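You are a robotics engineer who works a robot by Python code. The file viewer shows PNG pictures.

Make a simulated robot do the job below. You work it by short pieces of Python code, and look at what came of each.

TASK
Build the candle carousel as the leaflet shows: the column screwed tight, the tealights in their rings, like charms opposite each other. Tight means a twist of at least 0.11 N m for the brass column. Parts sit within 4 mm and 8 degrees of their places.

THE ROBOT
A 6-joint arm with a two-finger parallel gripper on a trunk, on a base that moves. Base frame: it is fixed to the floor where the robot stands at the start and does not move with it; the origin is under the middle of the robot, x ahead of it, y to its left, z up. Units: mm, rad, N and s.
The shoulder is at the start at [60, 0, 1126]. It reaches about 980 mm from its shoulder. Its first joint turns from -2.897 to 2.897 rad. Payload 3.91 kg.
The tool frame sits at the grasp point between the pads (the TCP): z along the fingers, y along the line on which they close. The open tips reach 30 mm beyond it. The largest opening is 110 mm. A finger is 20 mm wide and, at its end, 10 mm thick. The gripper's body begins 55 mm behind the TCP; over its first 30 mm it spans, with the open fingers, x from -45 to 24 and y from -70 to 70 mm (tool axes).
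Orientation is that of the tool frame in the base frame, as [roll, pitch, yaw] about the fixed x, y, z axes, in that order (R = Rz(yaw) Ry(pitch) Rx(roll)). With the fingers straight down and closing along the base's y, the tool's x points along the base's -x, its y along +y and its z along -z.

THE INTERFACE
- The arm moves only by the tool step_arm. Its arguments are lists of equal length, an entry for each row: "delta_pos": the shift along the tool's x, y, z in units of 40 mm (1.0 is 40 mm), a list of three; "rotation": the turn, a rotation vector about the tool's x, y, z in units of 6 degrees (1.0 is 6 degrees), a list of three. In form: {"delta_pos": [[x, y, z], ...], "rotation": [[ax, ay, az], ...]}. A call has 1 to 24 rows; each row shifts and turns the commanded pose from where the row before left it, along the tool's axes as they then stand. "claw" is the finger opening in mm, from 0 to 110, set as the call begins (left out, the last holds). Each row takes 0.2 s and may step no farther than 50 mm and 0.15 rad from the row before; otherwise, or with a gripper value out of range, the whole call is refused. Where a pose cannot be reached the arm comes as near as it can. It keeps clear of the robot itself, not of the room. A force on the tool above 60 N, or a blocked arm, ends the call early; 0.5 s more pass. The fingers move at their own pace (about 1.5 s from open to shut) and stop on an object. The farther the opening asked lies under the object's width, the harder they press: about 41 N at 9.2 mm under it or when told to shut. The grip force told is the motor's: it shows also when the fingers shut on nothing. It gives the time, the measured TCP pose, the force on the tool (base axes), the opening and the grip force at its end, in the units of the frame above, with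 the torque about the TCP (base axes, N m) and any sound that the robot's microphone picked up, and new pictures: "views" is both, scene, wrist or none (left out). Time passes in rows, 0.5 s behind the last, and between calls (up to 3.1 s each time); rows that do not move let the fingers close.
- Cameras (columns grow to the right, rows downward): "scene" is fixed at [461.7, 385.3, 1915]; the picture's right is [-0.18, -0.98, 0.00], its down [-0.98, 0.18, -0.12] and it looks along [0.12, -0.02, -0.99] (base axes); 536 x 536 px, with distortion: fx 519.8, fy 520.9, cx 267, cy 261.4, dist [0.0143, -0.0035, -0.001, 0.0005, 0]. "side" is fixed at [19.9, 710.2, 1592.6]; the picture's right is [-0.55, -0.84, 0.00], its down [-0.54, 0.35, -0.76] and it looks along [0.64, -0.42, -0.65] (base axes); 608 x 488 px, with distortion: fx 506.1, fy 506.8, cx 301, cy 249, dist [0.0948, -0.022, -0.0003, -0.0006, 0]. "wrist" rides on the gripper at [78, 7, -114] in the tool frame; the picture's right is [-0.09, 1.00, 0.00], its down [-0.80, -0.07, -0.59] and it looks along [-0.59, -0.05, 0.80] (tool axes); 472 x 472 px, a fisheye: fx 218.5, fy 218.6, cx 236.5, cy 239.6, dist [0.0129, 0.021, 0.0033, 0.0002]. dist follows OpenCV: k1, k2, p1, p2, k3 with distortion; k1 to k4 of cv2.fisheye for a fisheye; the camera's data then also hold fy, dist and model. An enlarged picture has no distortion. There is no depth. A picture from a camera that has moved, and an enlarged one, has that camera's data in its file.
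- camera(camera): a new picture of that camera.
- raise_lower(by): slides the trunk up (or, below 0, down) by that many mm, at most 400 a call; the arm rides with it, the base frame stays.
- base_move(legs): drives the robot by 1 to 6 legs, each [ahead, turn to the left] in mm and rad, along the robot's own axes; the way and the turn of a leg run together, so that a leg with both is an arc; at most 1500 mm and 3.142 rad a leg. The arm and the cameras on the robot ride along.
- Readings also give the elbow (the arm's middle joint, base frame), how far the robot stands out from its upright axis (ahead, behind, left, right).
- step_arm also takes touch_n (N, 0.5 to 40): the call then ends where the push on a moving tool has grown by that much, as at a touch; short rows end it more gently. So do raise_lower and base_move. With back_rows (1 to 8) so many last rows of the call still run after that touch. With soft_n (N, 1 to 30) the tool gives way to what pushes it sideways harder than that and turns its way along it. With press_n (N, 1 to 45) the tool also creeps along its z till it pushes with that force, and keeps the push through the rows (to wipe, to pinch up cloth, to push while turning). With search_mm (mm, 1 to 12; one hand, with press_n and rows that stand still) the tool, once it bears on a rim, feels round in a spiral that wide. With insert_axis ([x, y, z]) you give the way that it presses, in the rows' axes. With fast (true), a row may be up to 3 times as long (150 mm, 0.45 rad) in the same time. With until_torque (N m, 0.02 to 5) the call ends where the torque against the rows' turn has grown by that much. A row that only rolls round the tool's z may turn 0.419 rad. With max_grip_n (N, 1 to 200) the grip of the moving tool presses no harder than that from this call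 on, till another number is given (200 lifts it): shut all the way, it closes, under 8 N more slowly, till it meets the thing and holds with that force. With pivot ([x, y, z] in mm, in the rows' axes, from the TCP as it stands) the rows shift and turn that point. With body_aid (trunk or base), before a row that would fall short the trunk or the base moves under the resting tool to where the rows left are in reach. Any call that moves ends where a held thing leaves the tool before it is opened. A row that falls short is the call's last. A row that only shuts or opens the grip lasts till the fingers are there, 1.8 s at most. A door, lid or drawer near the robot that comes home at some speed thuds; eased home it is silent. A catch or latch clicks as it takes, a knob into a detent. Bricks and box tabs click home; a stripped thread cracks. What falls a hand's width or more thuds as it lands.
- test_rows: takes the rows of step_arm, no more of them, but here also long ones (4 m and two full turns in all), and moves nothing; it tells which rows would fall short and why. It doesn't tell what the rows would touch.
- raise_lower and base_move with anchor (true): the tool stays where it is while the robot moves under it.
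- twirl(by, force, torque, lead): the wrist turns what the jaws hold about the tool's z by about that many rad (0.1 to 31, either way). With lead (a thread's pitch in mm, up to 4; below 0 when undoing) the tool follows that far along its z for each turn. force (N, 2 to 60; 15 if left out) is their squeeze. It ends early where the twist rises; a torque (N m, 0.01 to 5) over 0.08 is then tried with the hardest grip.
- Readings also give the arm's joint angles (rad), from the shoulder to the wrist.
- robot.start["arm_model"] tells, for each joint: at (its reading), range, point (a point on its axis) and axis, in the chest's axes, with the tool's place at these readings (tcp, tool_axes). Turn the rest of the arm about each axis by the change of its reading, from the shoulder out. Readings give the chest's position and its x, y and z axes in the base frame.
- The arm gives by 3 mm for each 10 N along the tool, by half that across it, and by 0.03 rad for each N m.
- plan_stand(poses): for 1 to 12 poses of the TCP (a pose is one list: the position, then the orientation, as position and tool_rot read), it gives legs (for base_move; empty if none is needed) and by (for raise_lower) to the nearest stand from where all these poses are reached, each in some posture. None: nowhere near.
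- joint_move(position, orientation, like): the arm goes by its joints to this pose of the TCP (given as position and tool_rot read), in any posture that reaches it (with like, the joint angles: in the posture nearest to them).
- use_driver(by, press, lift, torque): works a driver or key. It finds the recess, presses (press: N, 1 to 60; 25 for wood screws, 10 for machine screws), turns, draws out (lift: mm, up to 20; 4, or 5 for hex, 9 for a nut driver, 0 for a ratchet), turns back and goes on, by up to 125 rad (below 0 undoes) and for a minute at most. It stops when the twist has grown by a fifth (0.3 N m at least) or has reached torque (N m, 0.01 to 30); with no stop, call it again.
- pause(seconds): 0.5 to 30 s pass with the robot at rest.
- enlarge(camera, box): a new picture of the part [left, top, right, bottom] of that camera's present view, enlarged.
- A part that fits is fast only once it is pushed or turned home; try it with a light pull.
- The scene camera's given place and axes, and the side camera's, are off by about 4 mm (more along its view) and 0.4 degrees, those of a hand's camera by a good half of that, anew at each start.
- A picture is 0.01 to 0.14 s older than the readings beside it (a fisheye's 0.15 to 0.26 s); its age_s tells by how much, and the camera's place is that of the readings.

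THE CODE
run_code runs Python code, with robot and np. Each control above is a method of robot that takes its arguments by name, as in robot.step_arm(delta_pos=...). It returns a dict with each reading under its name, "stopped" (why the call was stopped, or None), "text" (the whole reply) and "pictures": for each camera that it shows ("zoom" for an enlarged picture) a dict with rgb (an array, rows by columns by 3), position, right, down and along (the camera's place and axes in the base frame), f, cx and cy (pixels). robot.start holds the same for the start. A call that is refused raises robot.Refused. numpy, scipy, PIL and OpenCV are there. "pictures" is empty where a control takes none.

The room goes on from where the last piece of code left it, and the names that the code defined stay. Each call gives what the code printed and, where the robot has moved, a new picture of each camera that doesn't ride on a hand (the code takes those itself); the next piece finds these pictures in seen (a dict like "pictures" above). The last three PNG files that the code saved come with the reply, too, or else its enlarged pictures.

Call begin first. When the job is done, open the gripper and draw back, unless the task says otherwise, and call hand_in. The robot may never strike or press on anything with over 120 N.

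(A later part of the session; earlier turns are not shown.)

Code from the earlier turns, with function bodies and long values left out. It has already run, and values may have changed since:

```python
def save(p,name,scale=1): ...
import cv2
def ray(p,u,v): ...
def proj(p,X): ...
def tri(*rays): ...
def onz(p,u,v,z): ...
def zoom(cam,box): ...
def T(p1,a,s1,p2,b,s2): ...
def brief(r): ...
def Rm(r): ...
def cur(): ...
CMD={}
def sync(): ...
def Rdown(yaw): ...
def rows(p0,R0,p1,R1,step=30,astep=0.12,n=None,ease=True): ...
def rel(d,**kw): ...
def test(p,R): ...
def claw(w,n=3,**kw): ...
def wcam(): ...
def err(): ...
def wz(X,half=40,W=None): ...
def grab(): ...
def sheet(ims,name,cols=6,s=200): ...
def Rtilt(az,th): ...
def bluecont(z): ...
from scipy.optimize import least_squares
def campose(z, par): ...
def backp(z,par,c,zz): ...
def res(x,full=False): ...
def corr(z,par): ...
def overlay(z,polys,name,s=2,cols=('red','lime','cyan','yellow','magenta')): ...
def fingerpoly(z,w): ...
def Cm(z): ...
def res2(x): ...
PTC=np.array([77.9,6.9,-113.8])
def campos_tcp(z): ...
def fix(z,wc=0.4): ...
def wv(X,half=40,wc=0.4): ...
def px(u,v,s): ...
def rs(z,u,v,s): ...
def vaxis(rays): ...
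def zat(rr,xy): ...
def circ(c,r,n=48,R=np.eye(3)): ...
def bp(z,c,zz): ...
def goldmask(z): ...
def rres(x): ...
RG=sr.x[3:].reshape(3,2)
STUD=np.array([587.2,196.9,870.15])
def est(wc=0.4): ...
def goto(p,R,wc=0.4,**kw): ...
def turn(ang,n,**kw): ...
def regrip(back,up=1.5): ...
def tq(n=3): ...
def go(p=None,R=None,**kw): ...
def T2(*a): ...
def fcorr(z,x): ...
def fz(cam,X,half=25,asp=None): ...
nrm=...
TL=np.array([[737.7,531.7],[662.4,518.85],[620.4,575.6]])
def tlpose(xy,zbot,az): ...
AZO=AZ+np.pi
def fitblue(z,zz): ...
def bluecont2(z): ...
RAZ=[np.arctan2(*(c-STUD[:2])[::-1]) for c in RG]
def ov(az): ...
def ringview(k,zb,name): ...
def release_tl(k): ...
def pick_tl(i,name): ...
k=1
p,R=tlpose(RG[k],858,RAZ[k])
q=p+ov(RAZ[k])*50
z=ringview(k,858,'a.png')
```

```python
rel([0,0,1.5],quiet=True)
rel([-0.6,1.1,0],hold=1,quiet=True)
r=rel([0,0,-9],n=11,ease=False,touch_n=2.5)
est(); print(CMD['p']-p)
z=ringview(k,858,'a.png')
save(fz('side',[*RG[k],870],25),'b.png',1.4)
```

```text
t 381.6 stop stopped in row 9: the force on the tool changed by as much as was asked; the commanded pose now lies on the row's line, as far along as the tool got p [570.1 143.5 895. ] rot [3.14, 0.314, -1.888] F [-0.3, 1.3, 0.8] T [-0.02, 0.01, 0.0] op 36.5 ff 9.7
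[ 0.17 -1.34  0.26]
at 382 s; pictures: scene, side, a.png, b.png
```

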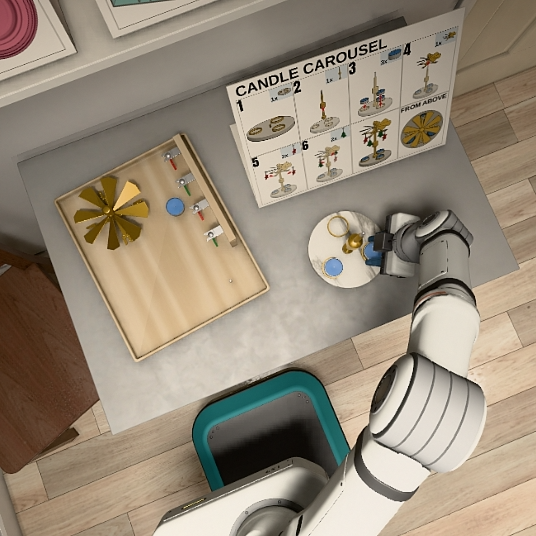

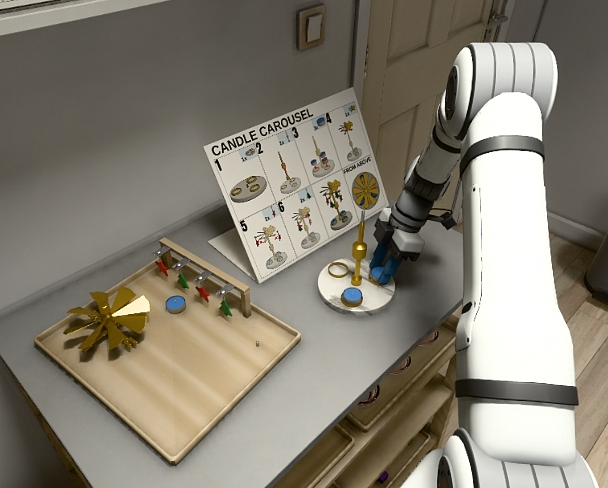

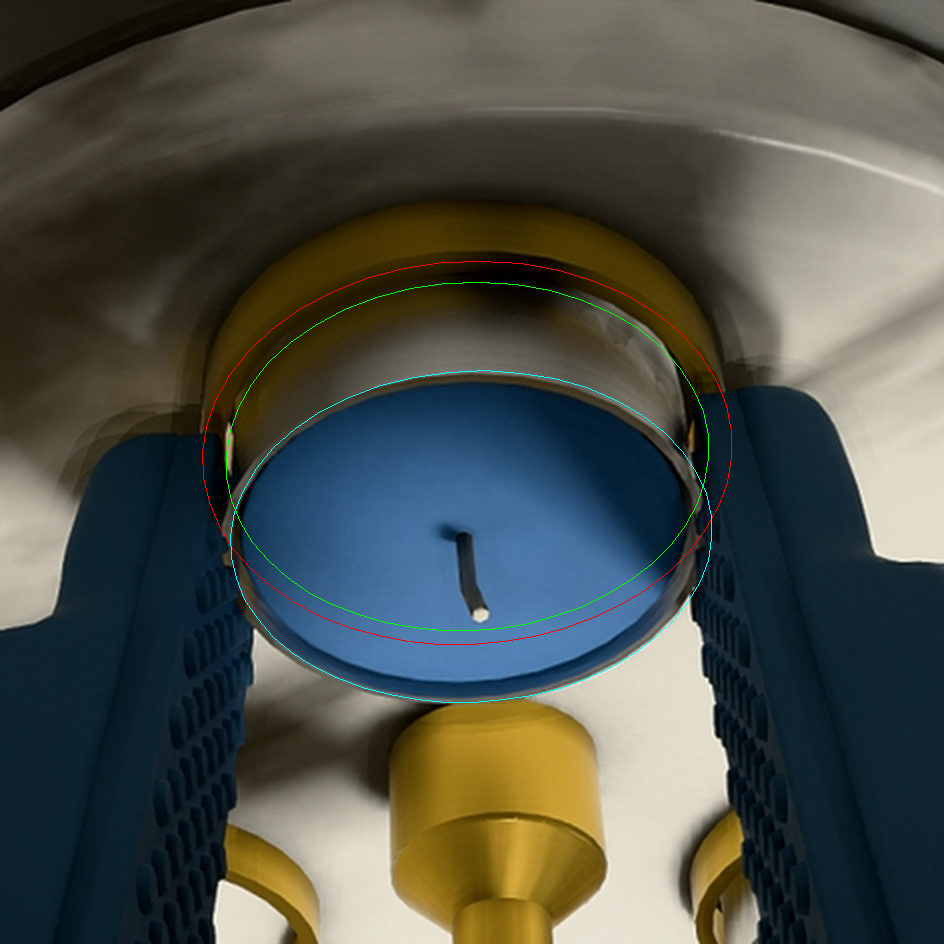

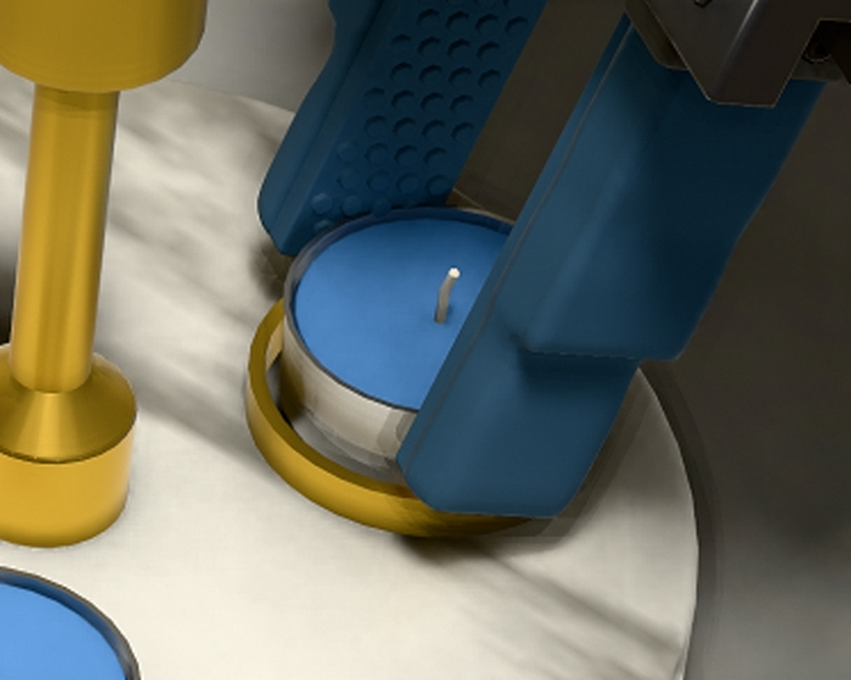

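```python
release_tl(1)
go([CMD['p'][0],CMD['p'][1],1115],quiet=True)
p,R=tlpose(TL[0],844.5,AZO)
go([660,480,1115],R,quiet=True)
pick_tl(0,'b.png')
```

```text
t 383.3 stop None p [568.4 144.8 896.1] rot [3.14, 0.314, -1.888] F [-0.2, -0.2, -0.3] T [-0.01, -0.01, 0.01] op 52.4 ff 0.1
t 399.7 stop None p [735.4 538.2 916.3] rot [-3.141, 0.311, 1.89] F [-0.4, -0.4, 0.1] T [-0.02, -0.01, 0.0] op 52.4 ff 0.1
[738.67 530.56  18.09] 0.1513945750276174
t 401.6 stop None p [734.1 536.8 883. ] rot [3.139, 0.317, 1.896] F [0.1, 0.2, 0.6] T [-0.01, -0.01, -0.02] op 52.4 ff 0.2
t 404.6 stop None p [734.4 536.3 883.2] rot [3.141, 0.317, 1.896] F [0.4, -0.1, 0.7] T [0.01, 0.02, -0.05] op 36.6 ff 9.9
t 405.6 stop None p [736.1 538.6 901.3] rot [3.141, 0.317, 1.896] F [0.2, 0.1, -1.2] T [0.02, 0.02, -0.01] op 36.6 ff 9.6
t 407.3 stop None p [ 736.5  536.2 1003.1] rot [3.141, 0.317, 1.896] F [-0.5, -0.2, -0.3] T [-0.01, -0.01, -0.01] op 36.6 ff 10.5
at 407 s; pictures: scene, side, a.png, b.png
```

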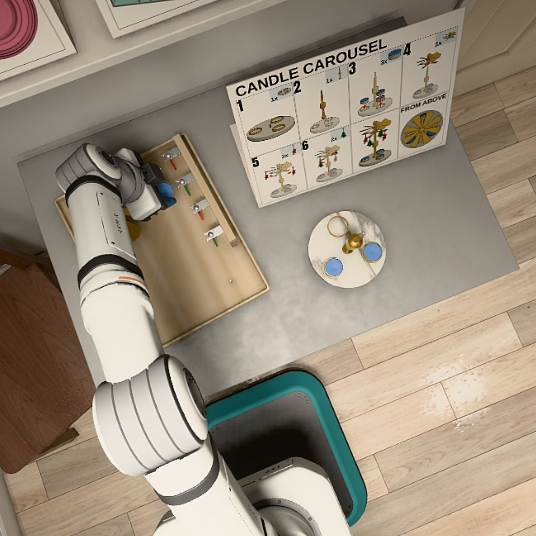

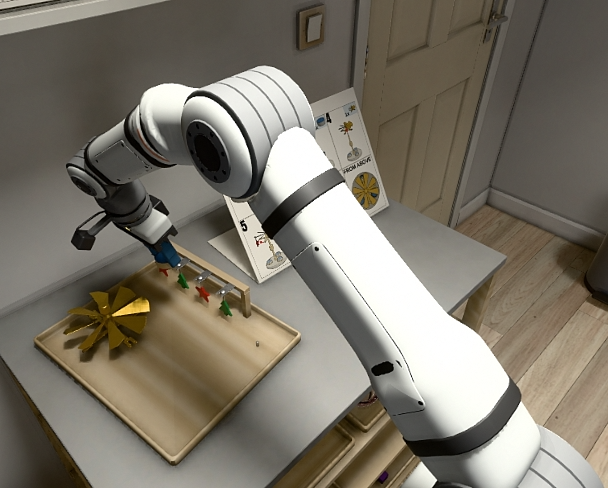

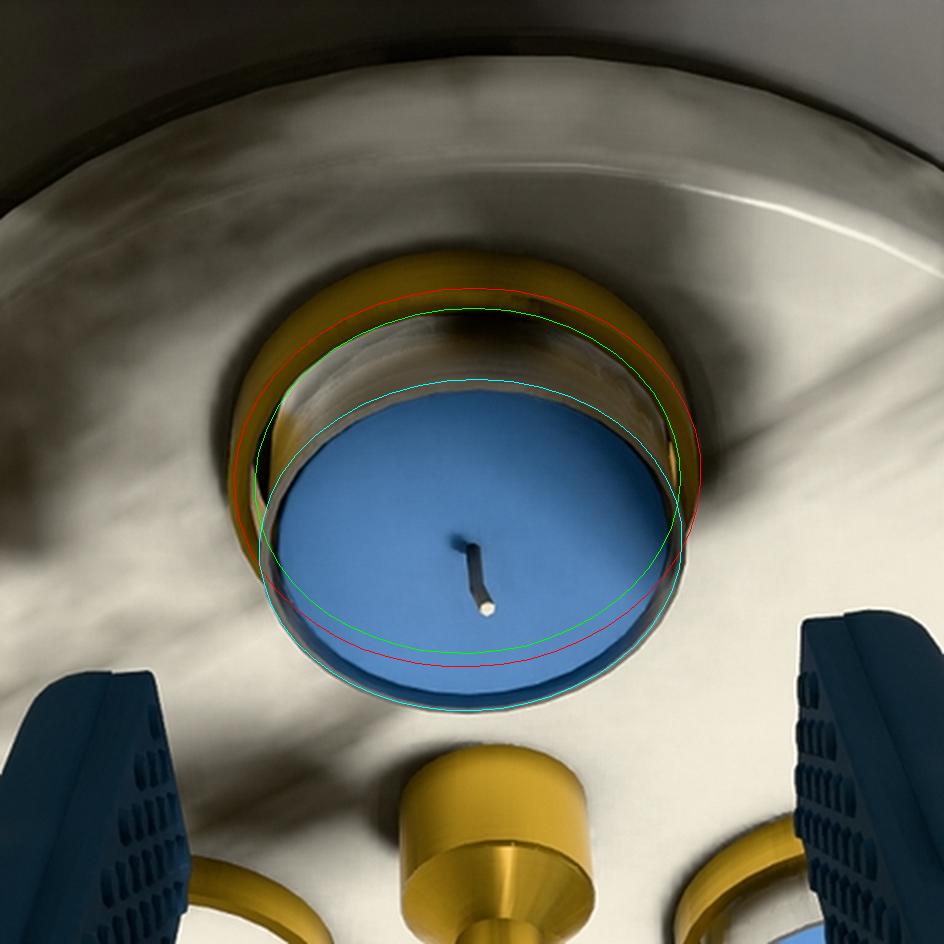

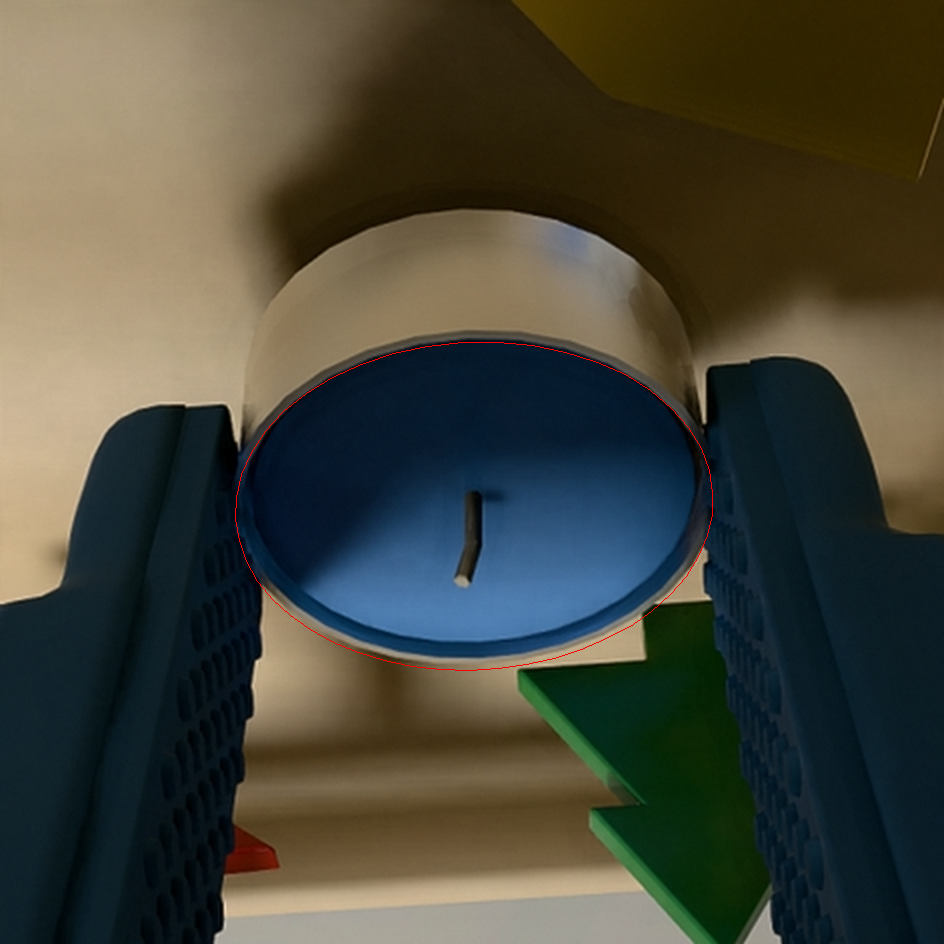

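```python
k=0
p,R=tlpose(RG[k],858,RAZ[k])
go([650,400,1115],quiet=True)
q=p+ov(RAZ[k])*15
go([q[0],q[1]+40,1115],quiet=True)
print(test([q[0],q[1],1115],R))
go([q[0],q[1],1115],R)
print(test(p,R)); print('cam-leaflet',(p+R@PTC-np.array([707.7,360,842]))@nrm)
go(q+[0,0,90],R,step=30,quiet=True)
goto(p+[0,0,40],R,step=20,touch_n=4)
save(fz('side',[*RG[k],950],80),'b.png',1.4)
```

```text
every row is in reach
t 415.7 stop None p [ 653.   211.7 1116.7] rot [3.14, 0.315, 0.21] F [0.1, 0.2, 0.8] T [-0.01, 0.02, -0.06] op 36.6 ff 10.4
every row is in reach
cam-leaflet 56.61100053677387
t 419.9 stop None p [641.4 208.6 935.5] rot [3.14, 0.315, 0.21] F [0.5, -0.2, -0.1] T [0.0, 0.02, 0.04] op 36.6 ff 9.5
at 420 s; pictures: scene, side, b.png
```

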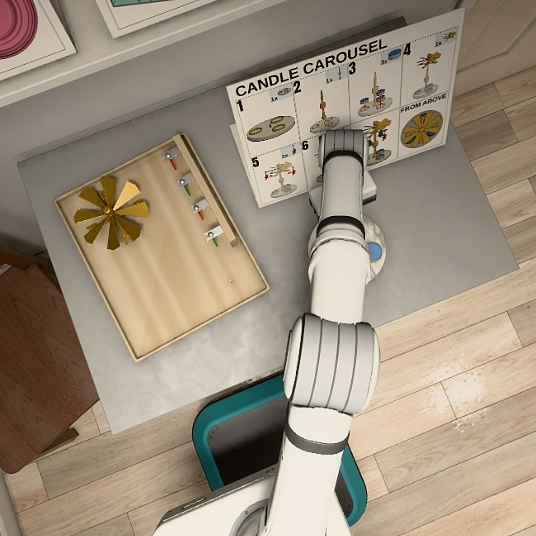

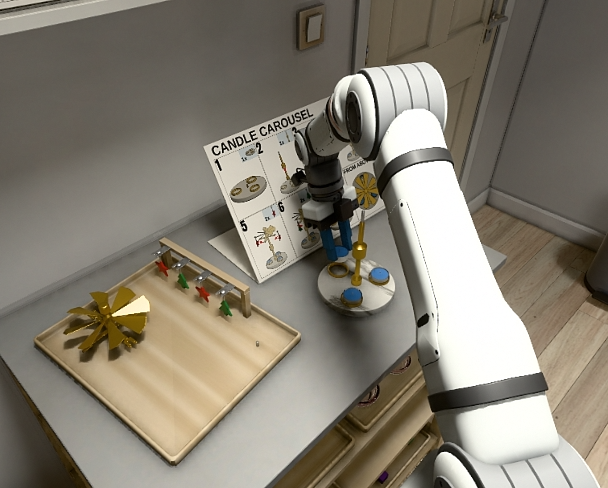

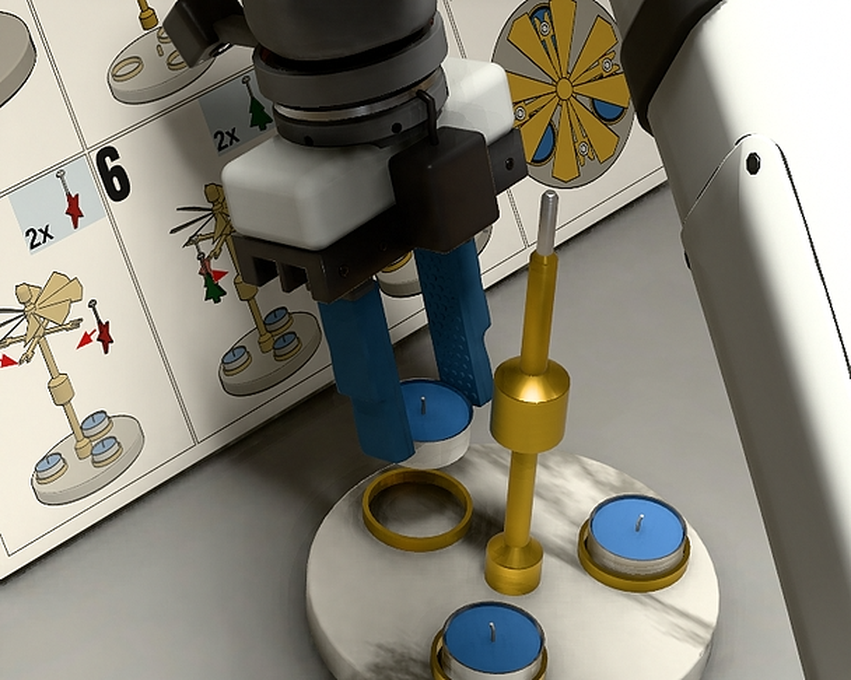

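```python
goto(p+[0,0,9.5],R,step=10,touch_n=3,hold=2)
z=ringview(k,867,'a.png'); print(z['tp']-p)
z=fz('side',[*RG[k],872],20); overlay(z,[(z,circ([*RG[k],864.3],21.6)),(z,circ([*RG[k],867+15.1],18.7)),(z,circ([*RG[k],867],18.3))],'b.png',1.5)
```

```text
t 421.9 stop None p [641.  208.7 904.7] rot [3.14, 0.315, 0.21] F [-1.5, -0.1, 0.2] T [0.02, 0.0, -0.01] op 36.6 ff 10.4
[-0.04  0.44  9.68]
at 422 s; pictures: scene, side, a.png, b.png
```

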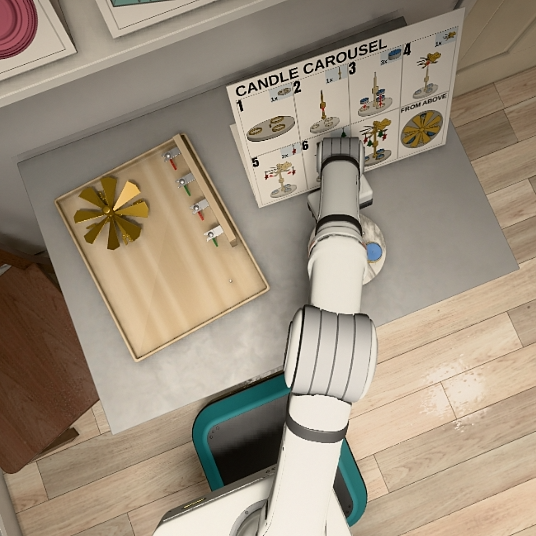

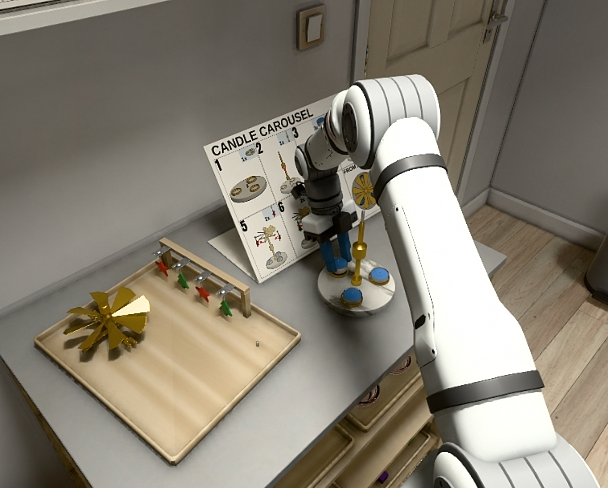

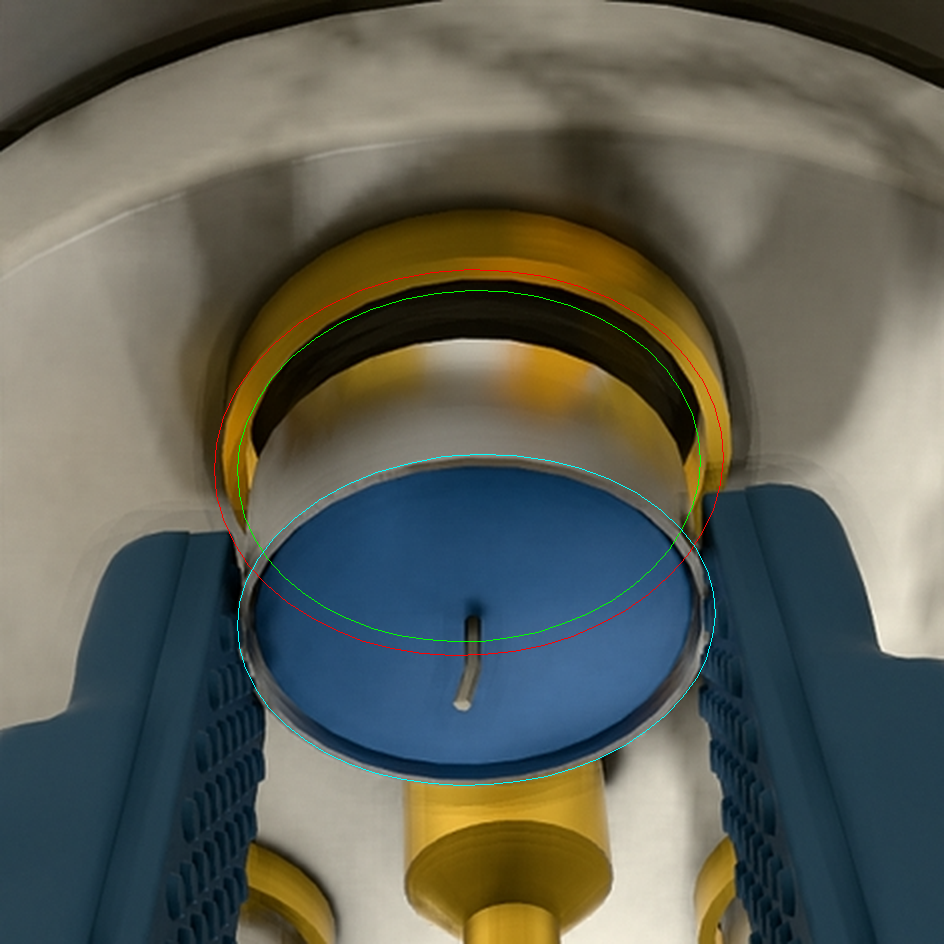

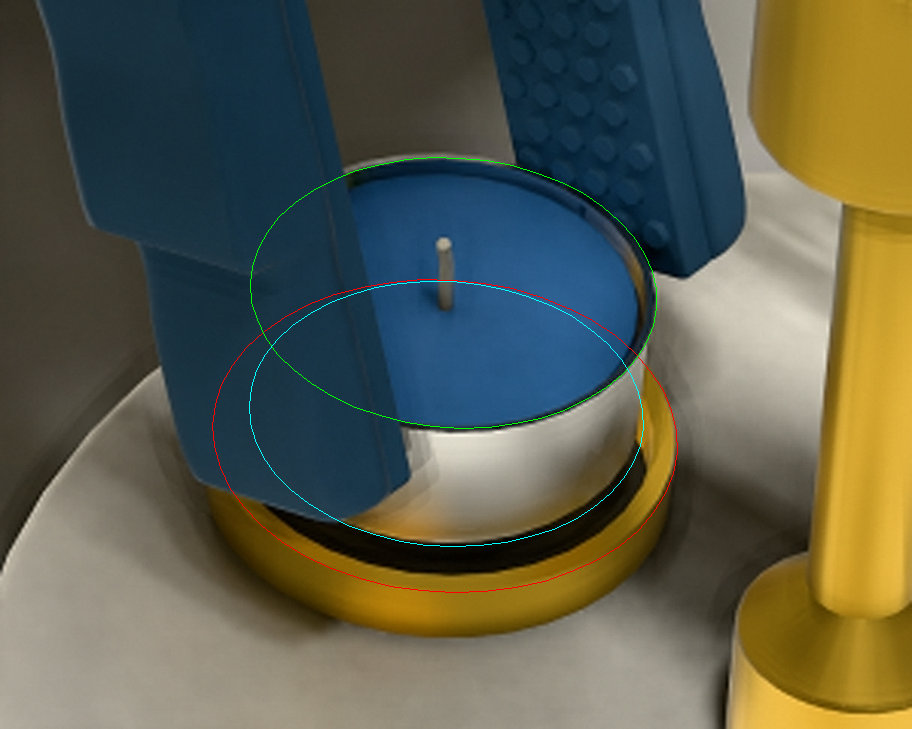

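```python
rel(0.7*CMD['R'][:,1]+0.4*ov(RAZ[k]),hold=1,quiet=True)
r=rel([0,0,-12.5],n=13,ease=False,touch_n=2.5)
est(); print(CMD['p']-p)
z=ringview(k,858,'a.png')
save(fz('side',[*RG[k],870],25),'b.png',1.4)
```

```text
t 425.4 stop stopped in row 12: the force on the tool changed by as much as was asked; the commanded pose now lies on the row's line, as far along as the tool got p [642.5 207.4 895.6] rot [3.14, 0.315, 0.21] F [0.0, 0.0, 1.4] T [0.02, 0.02, 0.02] op 36.6 ff 9.6
[ 1.18 -0.79  0.49]
at 425 s; pictures: scene, side, a.png, b.png
```

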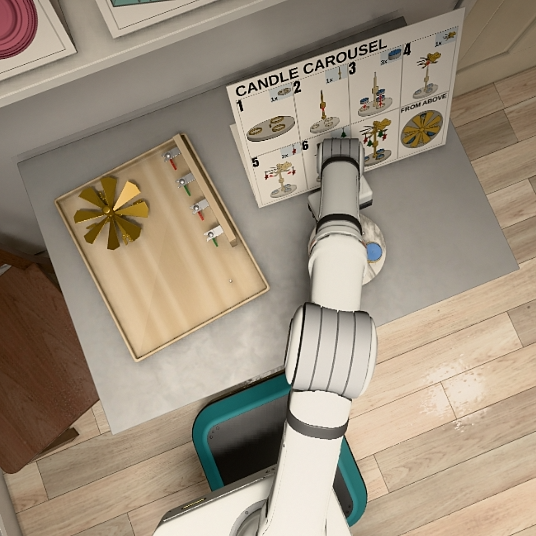

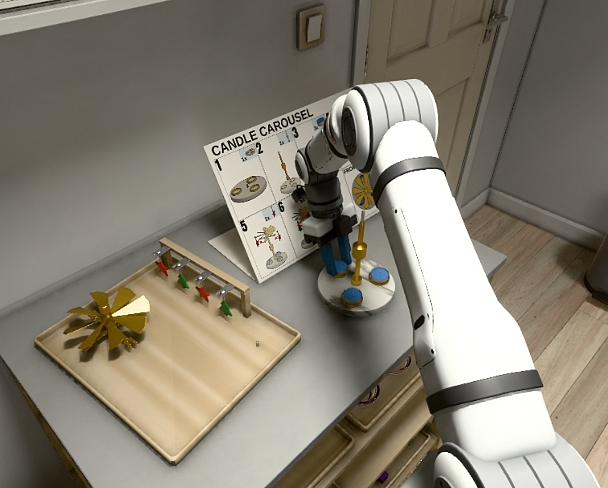

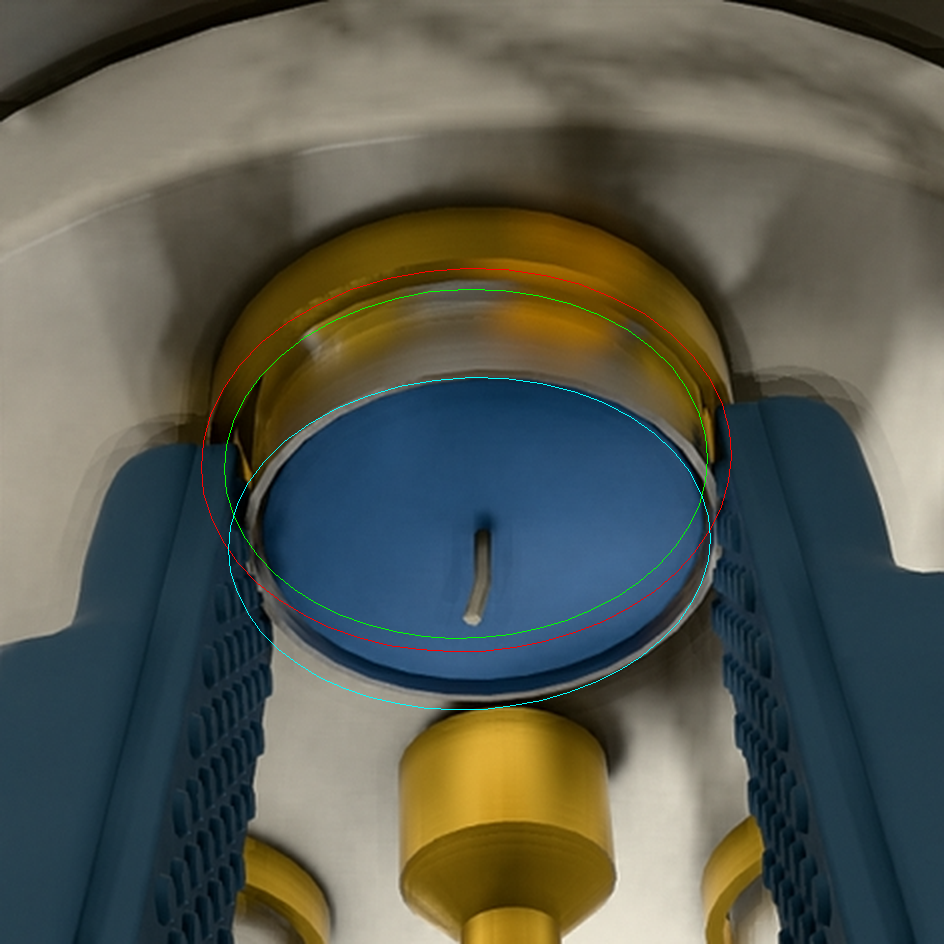

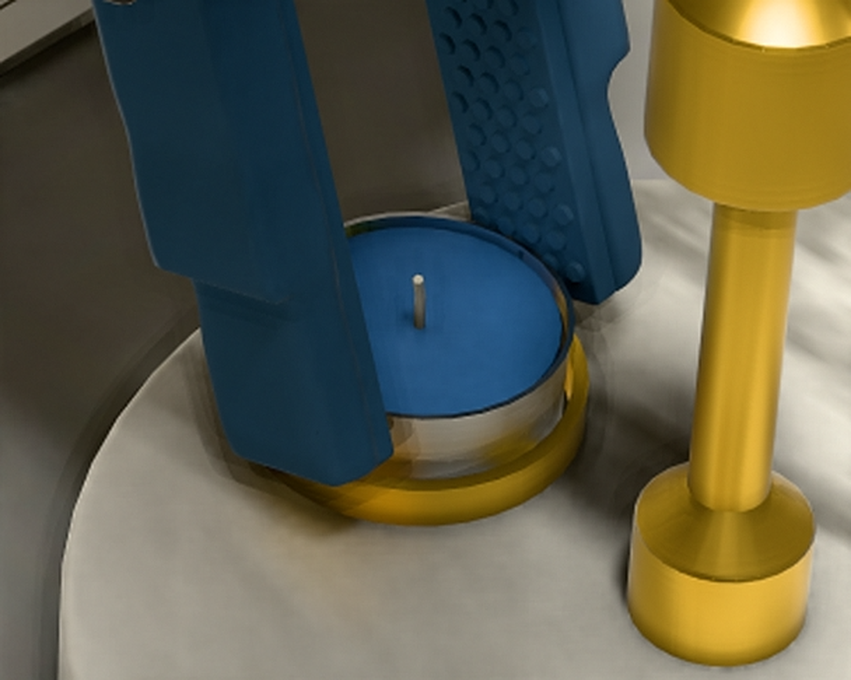

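```python
rel([0,0,0.5],quiet=True); claw(52,n=4)
rel([0,0,25],step=12,quiet=True)
rel(ov(RAZ[0])*15+[0,0,60],quiet=True)
go([CMD['p'][0],CMD['p'][1],1115],quiet=True)
TV=[]
for yaw in (-2.6,-1.1,0.4,1.9):
    go([*STUD[:2],1100],Rdown(yaw),quiet=True,claw=90); goto([*STUD[:2],1100],Rdown(yaw),hold=2,quiet=True)
    TV.append((wv([*STUD[:2],1040],25),wv([*STUD[:2],865],62)))
sheet([t[0]['rgb'] for t in TV],'a.png',2,472); sheet([t[1]['rgb'] for t in TV],'b.png',2,472)
```

```text
t 427.1 stop None p [641.9 208.5 895.3] rot [3.14, 0.315, 0.21] F [-0.5, -0.5, 0.1] T [-0.04, -0.01, 0.01] op 51.7 ff 0.0
at 447 s; pictures: scene, side, a.png, b.png
```

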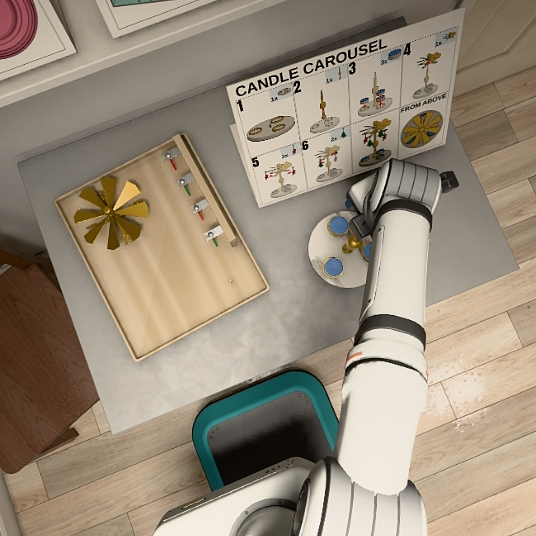

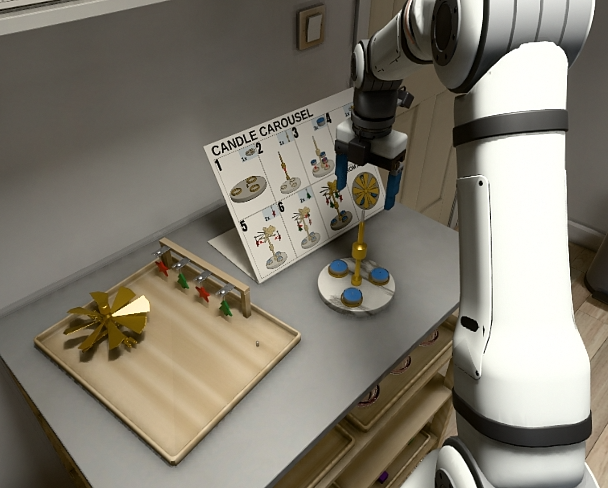

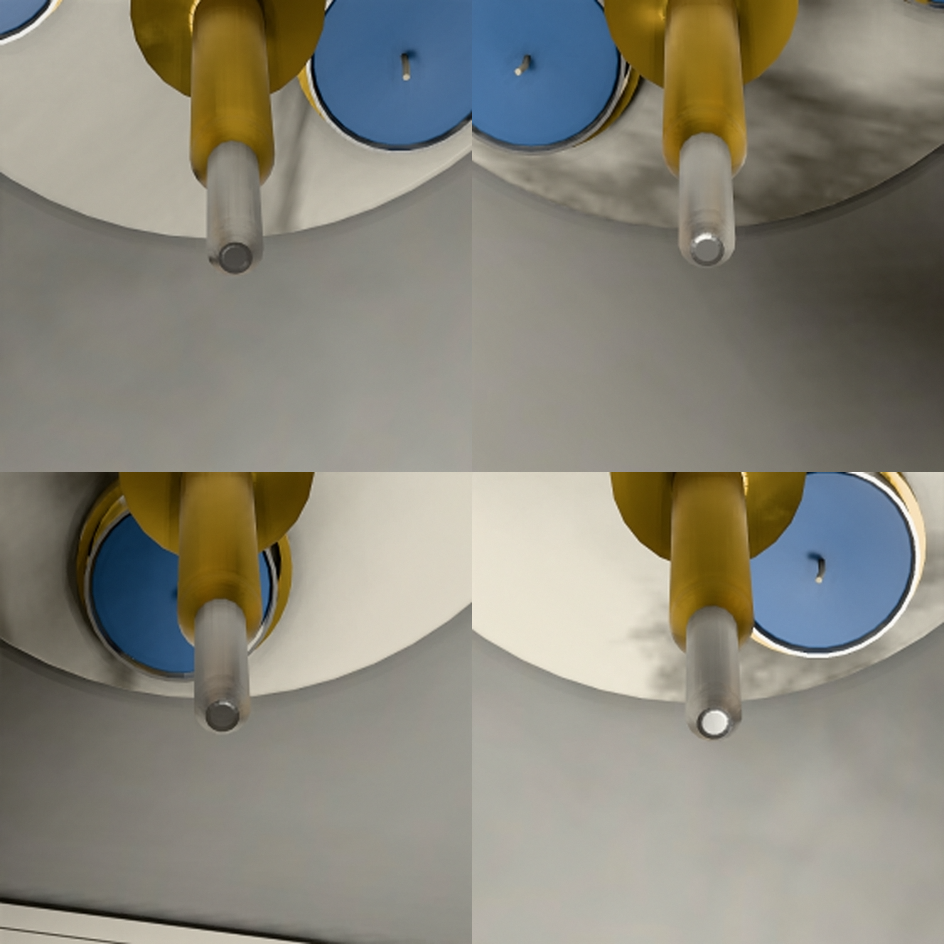

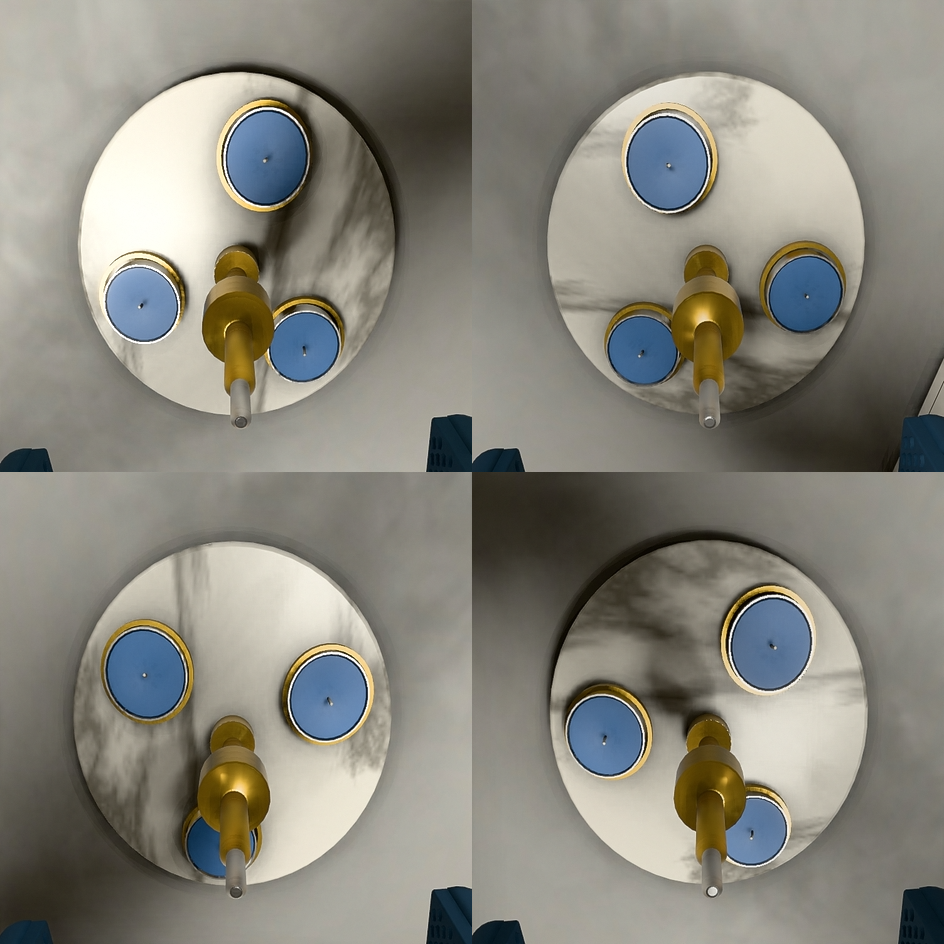

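```python
tp_=[(234.5,257),(707-472,249),(222,716-472),(714.5-472,722.5-472)]
TIP,e=tri(*[ray(t[0],*u) for t,u in zip(TV,tp_)]); print(TIP,e)
def blueconts(z):
    a=z['rgb'].astype(float); m=((a[...,2]-a[...,0])>14).astype(np.uint8)
    m=cv2.morphologyEx(m,cv2.MORPH_CLOSE,np.ones((2,2),np.uint8))
    cs,_=cv2.findContours(m,cv2.RETR_EXTERNAL,cv2.CHAIN_APPROX_NONE)
    return [c[:,0].astype(float) for c in cs if len(c)>100 and cv2.contourArea(c)/cv2.contourArea(cv2.convexHull(c))>0.95]
def fit_tl(views):
    for k in range(3):
        dat=[]
        for z in views:
            for c in blueconts(z):
                if np.linalg.norm(bp(z,c,873)[:,:2].mean(0)-RG[k])<4: dat.append((z,c[::3]))
        def f(x):
            n=np.array([x[4],x[5],1.]);n/=np.linalg.norm(n);o=[]
            for z,c in dat:
                D=z['along']+np.outer((c[:,0]-z['cx'])/z['f'],z['right'])+np.outer((c[:,1]-z['cy'])/z['f'],z['down'])
                P=z['position']+D*(((x[:3]-z['position'])@n)/(D@n))[:,None]
                o.append(np.linalg.norm(P-x[:3],axis=1)-x[3])
            return np.concatenate(o)
        q=least_squares(f,[*RG[k],873,18,0,0],loss='soft_l1',f_scale=0.3); print(k,len(dat),q.x[:2]-RG[k],q.x[2:4],'tilt deg',np.degrees(q.x[4:]))
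fit_tl([t[1] for t in TV])
KN=np.array([737.55,654.7])
go([620,400,1100],Rdown(0.8),quiet=True)
go([*KN,1000],Rdown(0.3),quiet=True,claw=40)
goto([*KN,975],Rdown(0.3),hold=2)
z=wv([*KN,910],45); overlay(z,[(z,circ([*KN,zz],r_)) for zz,r_ in [(926,5),(923,9),(908,9),(898,9)]]+[(z,fingerpoly(z,40))],'a.png'); K1=z
K2=fz('side',[*KN,895],32); overlay(K2,[(K2,circ([*KN,zz],r_)) for zz,r_ in [(926,5),(923,9),(908,9),(898,9)]],'b.png',1.6)
```

```text
[ 586.89  196.4  1041.8 ] [0.17, 0.9, 0.65, 0.68]
0 3 [ 0.65 -1.02] [871.67  17.82] tilt deg [ 0.02 -0.39]
1 4 [-1.37 -0.86] [872.06  17.77] tilt deg [0.43 2.29]
2 4 [-0.52 -1.06] [871.87  17.8 ] tilt deg [ 0.19 -0.3 ]
t 453.9 stop None p [736.1 654.3 974.7] rot [3.137, 0.003, -2.838] F [0.0, -0.6, -0.3] T [0.01, 0.0, 0.03] op 39.7 ff 0.0
at 454 s; pictures: scene, side, a.png, b.png
```

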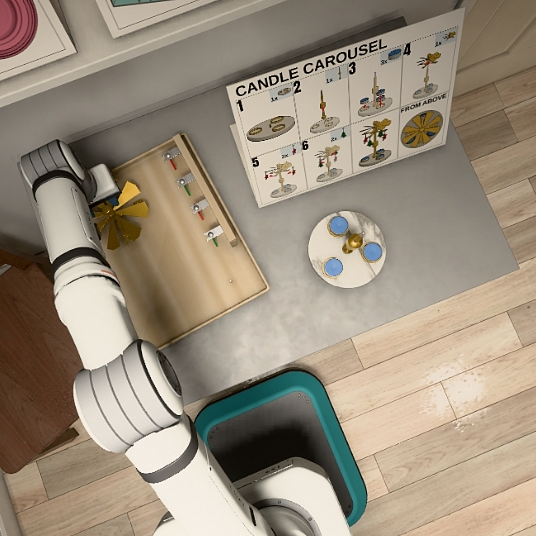

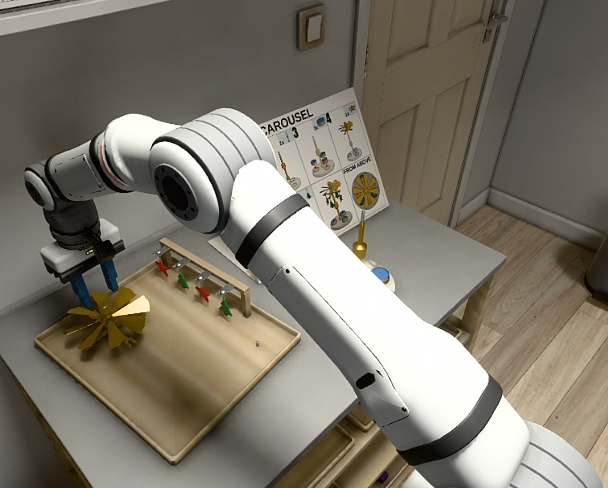

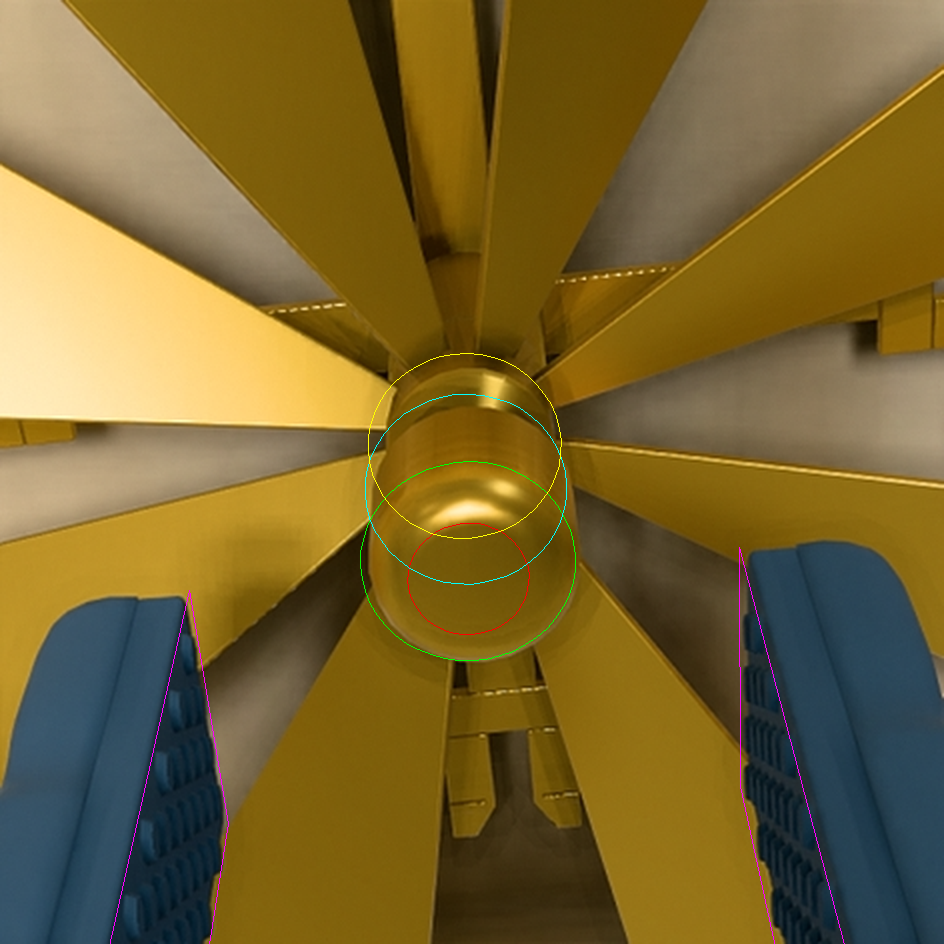

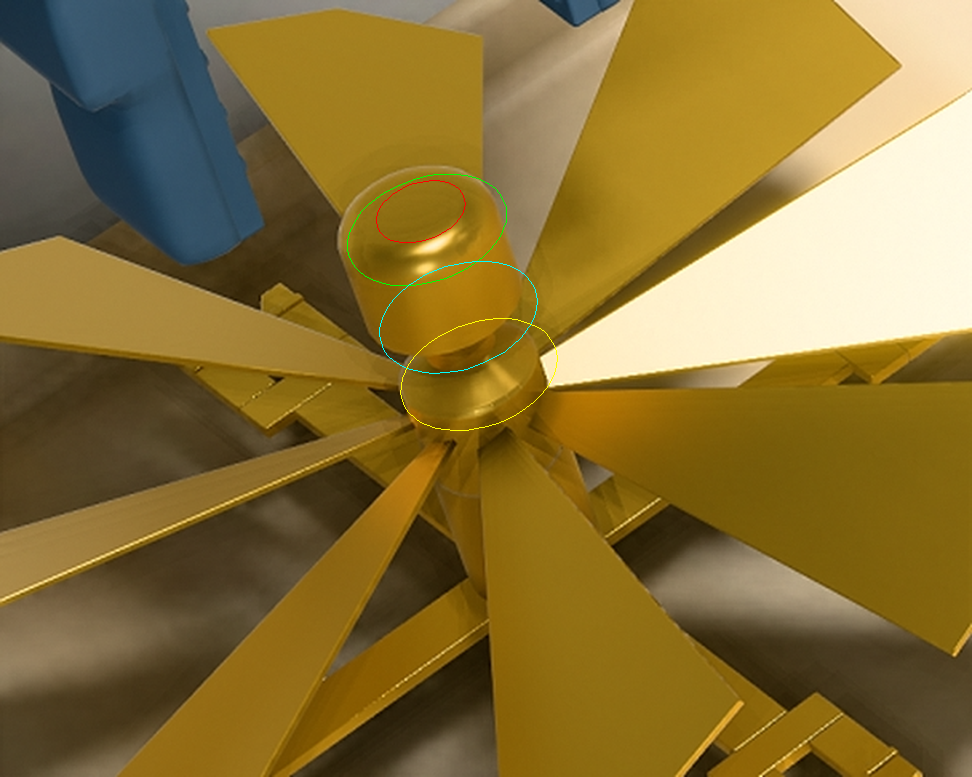

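```python
KN=np.array([737.6,655.3]); TIP=np.array([587.0,196.6,1041.8])
goto([*KN,937],Rdown(0.3),step=12,touch_n=4)
r=claw(0,n=8,max_grip_n=12); r=claw(0,n=3,max_grip_n=25)
est(); print(CMD['p']); ZK=CMD['p'][2]
rel([0,0,20],step=8,hold=2)
rel([0,0,30],step=12,hold=2)
K3=fz('side',[*KN,920],55); save(K3,'a.png',1.6)
z=wv([*KN,950],100); save(z,'b.png',2)
```

```text
t 455.9 stop None p [737.8 653.3 936.3] rot [3.136, 0.001, -2.848] F [-0.3, 0.7, -0.6] T [-0.02, 0.03, 0.03] op 39.7 ff 0.1
t 459.3 stop None p [737.5 653.9 937.9] rot [3.141, 0.006, -2.848] F [0.5, -0.3, 1.8] T [-0.01, -0.01, -0.02] op 17.1 ff 9.6
t 460.0 stop None p [737.6 653.9 937.9] rot [3.141, 0.006, -2.848] F [-0.2, -0.2, 0.8] T [-0.03, 0.02, 0.01] op 16.5 ff 22.7
[737.42 654.8  936.97]
t 461.3 stop None p [738.3 653.4 957. ] rot [3.141, 0.006, -2.848] F [0.7, -0.6, 0.5] T [0.03, -0.02, 0.01] op 16.5 ff 22.7
t 462.6 stop None p [736.5 653.8 985.9] rot [3.141, 0.006, -2.848] F [0.7, 0.4, -1.6] T [-0.01, -0.02, 0.02] op 16.5 ff 23.1
at 463 s; pictures: scene, side, a.png, b.png
```

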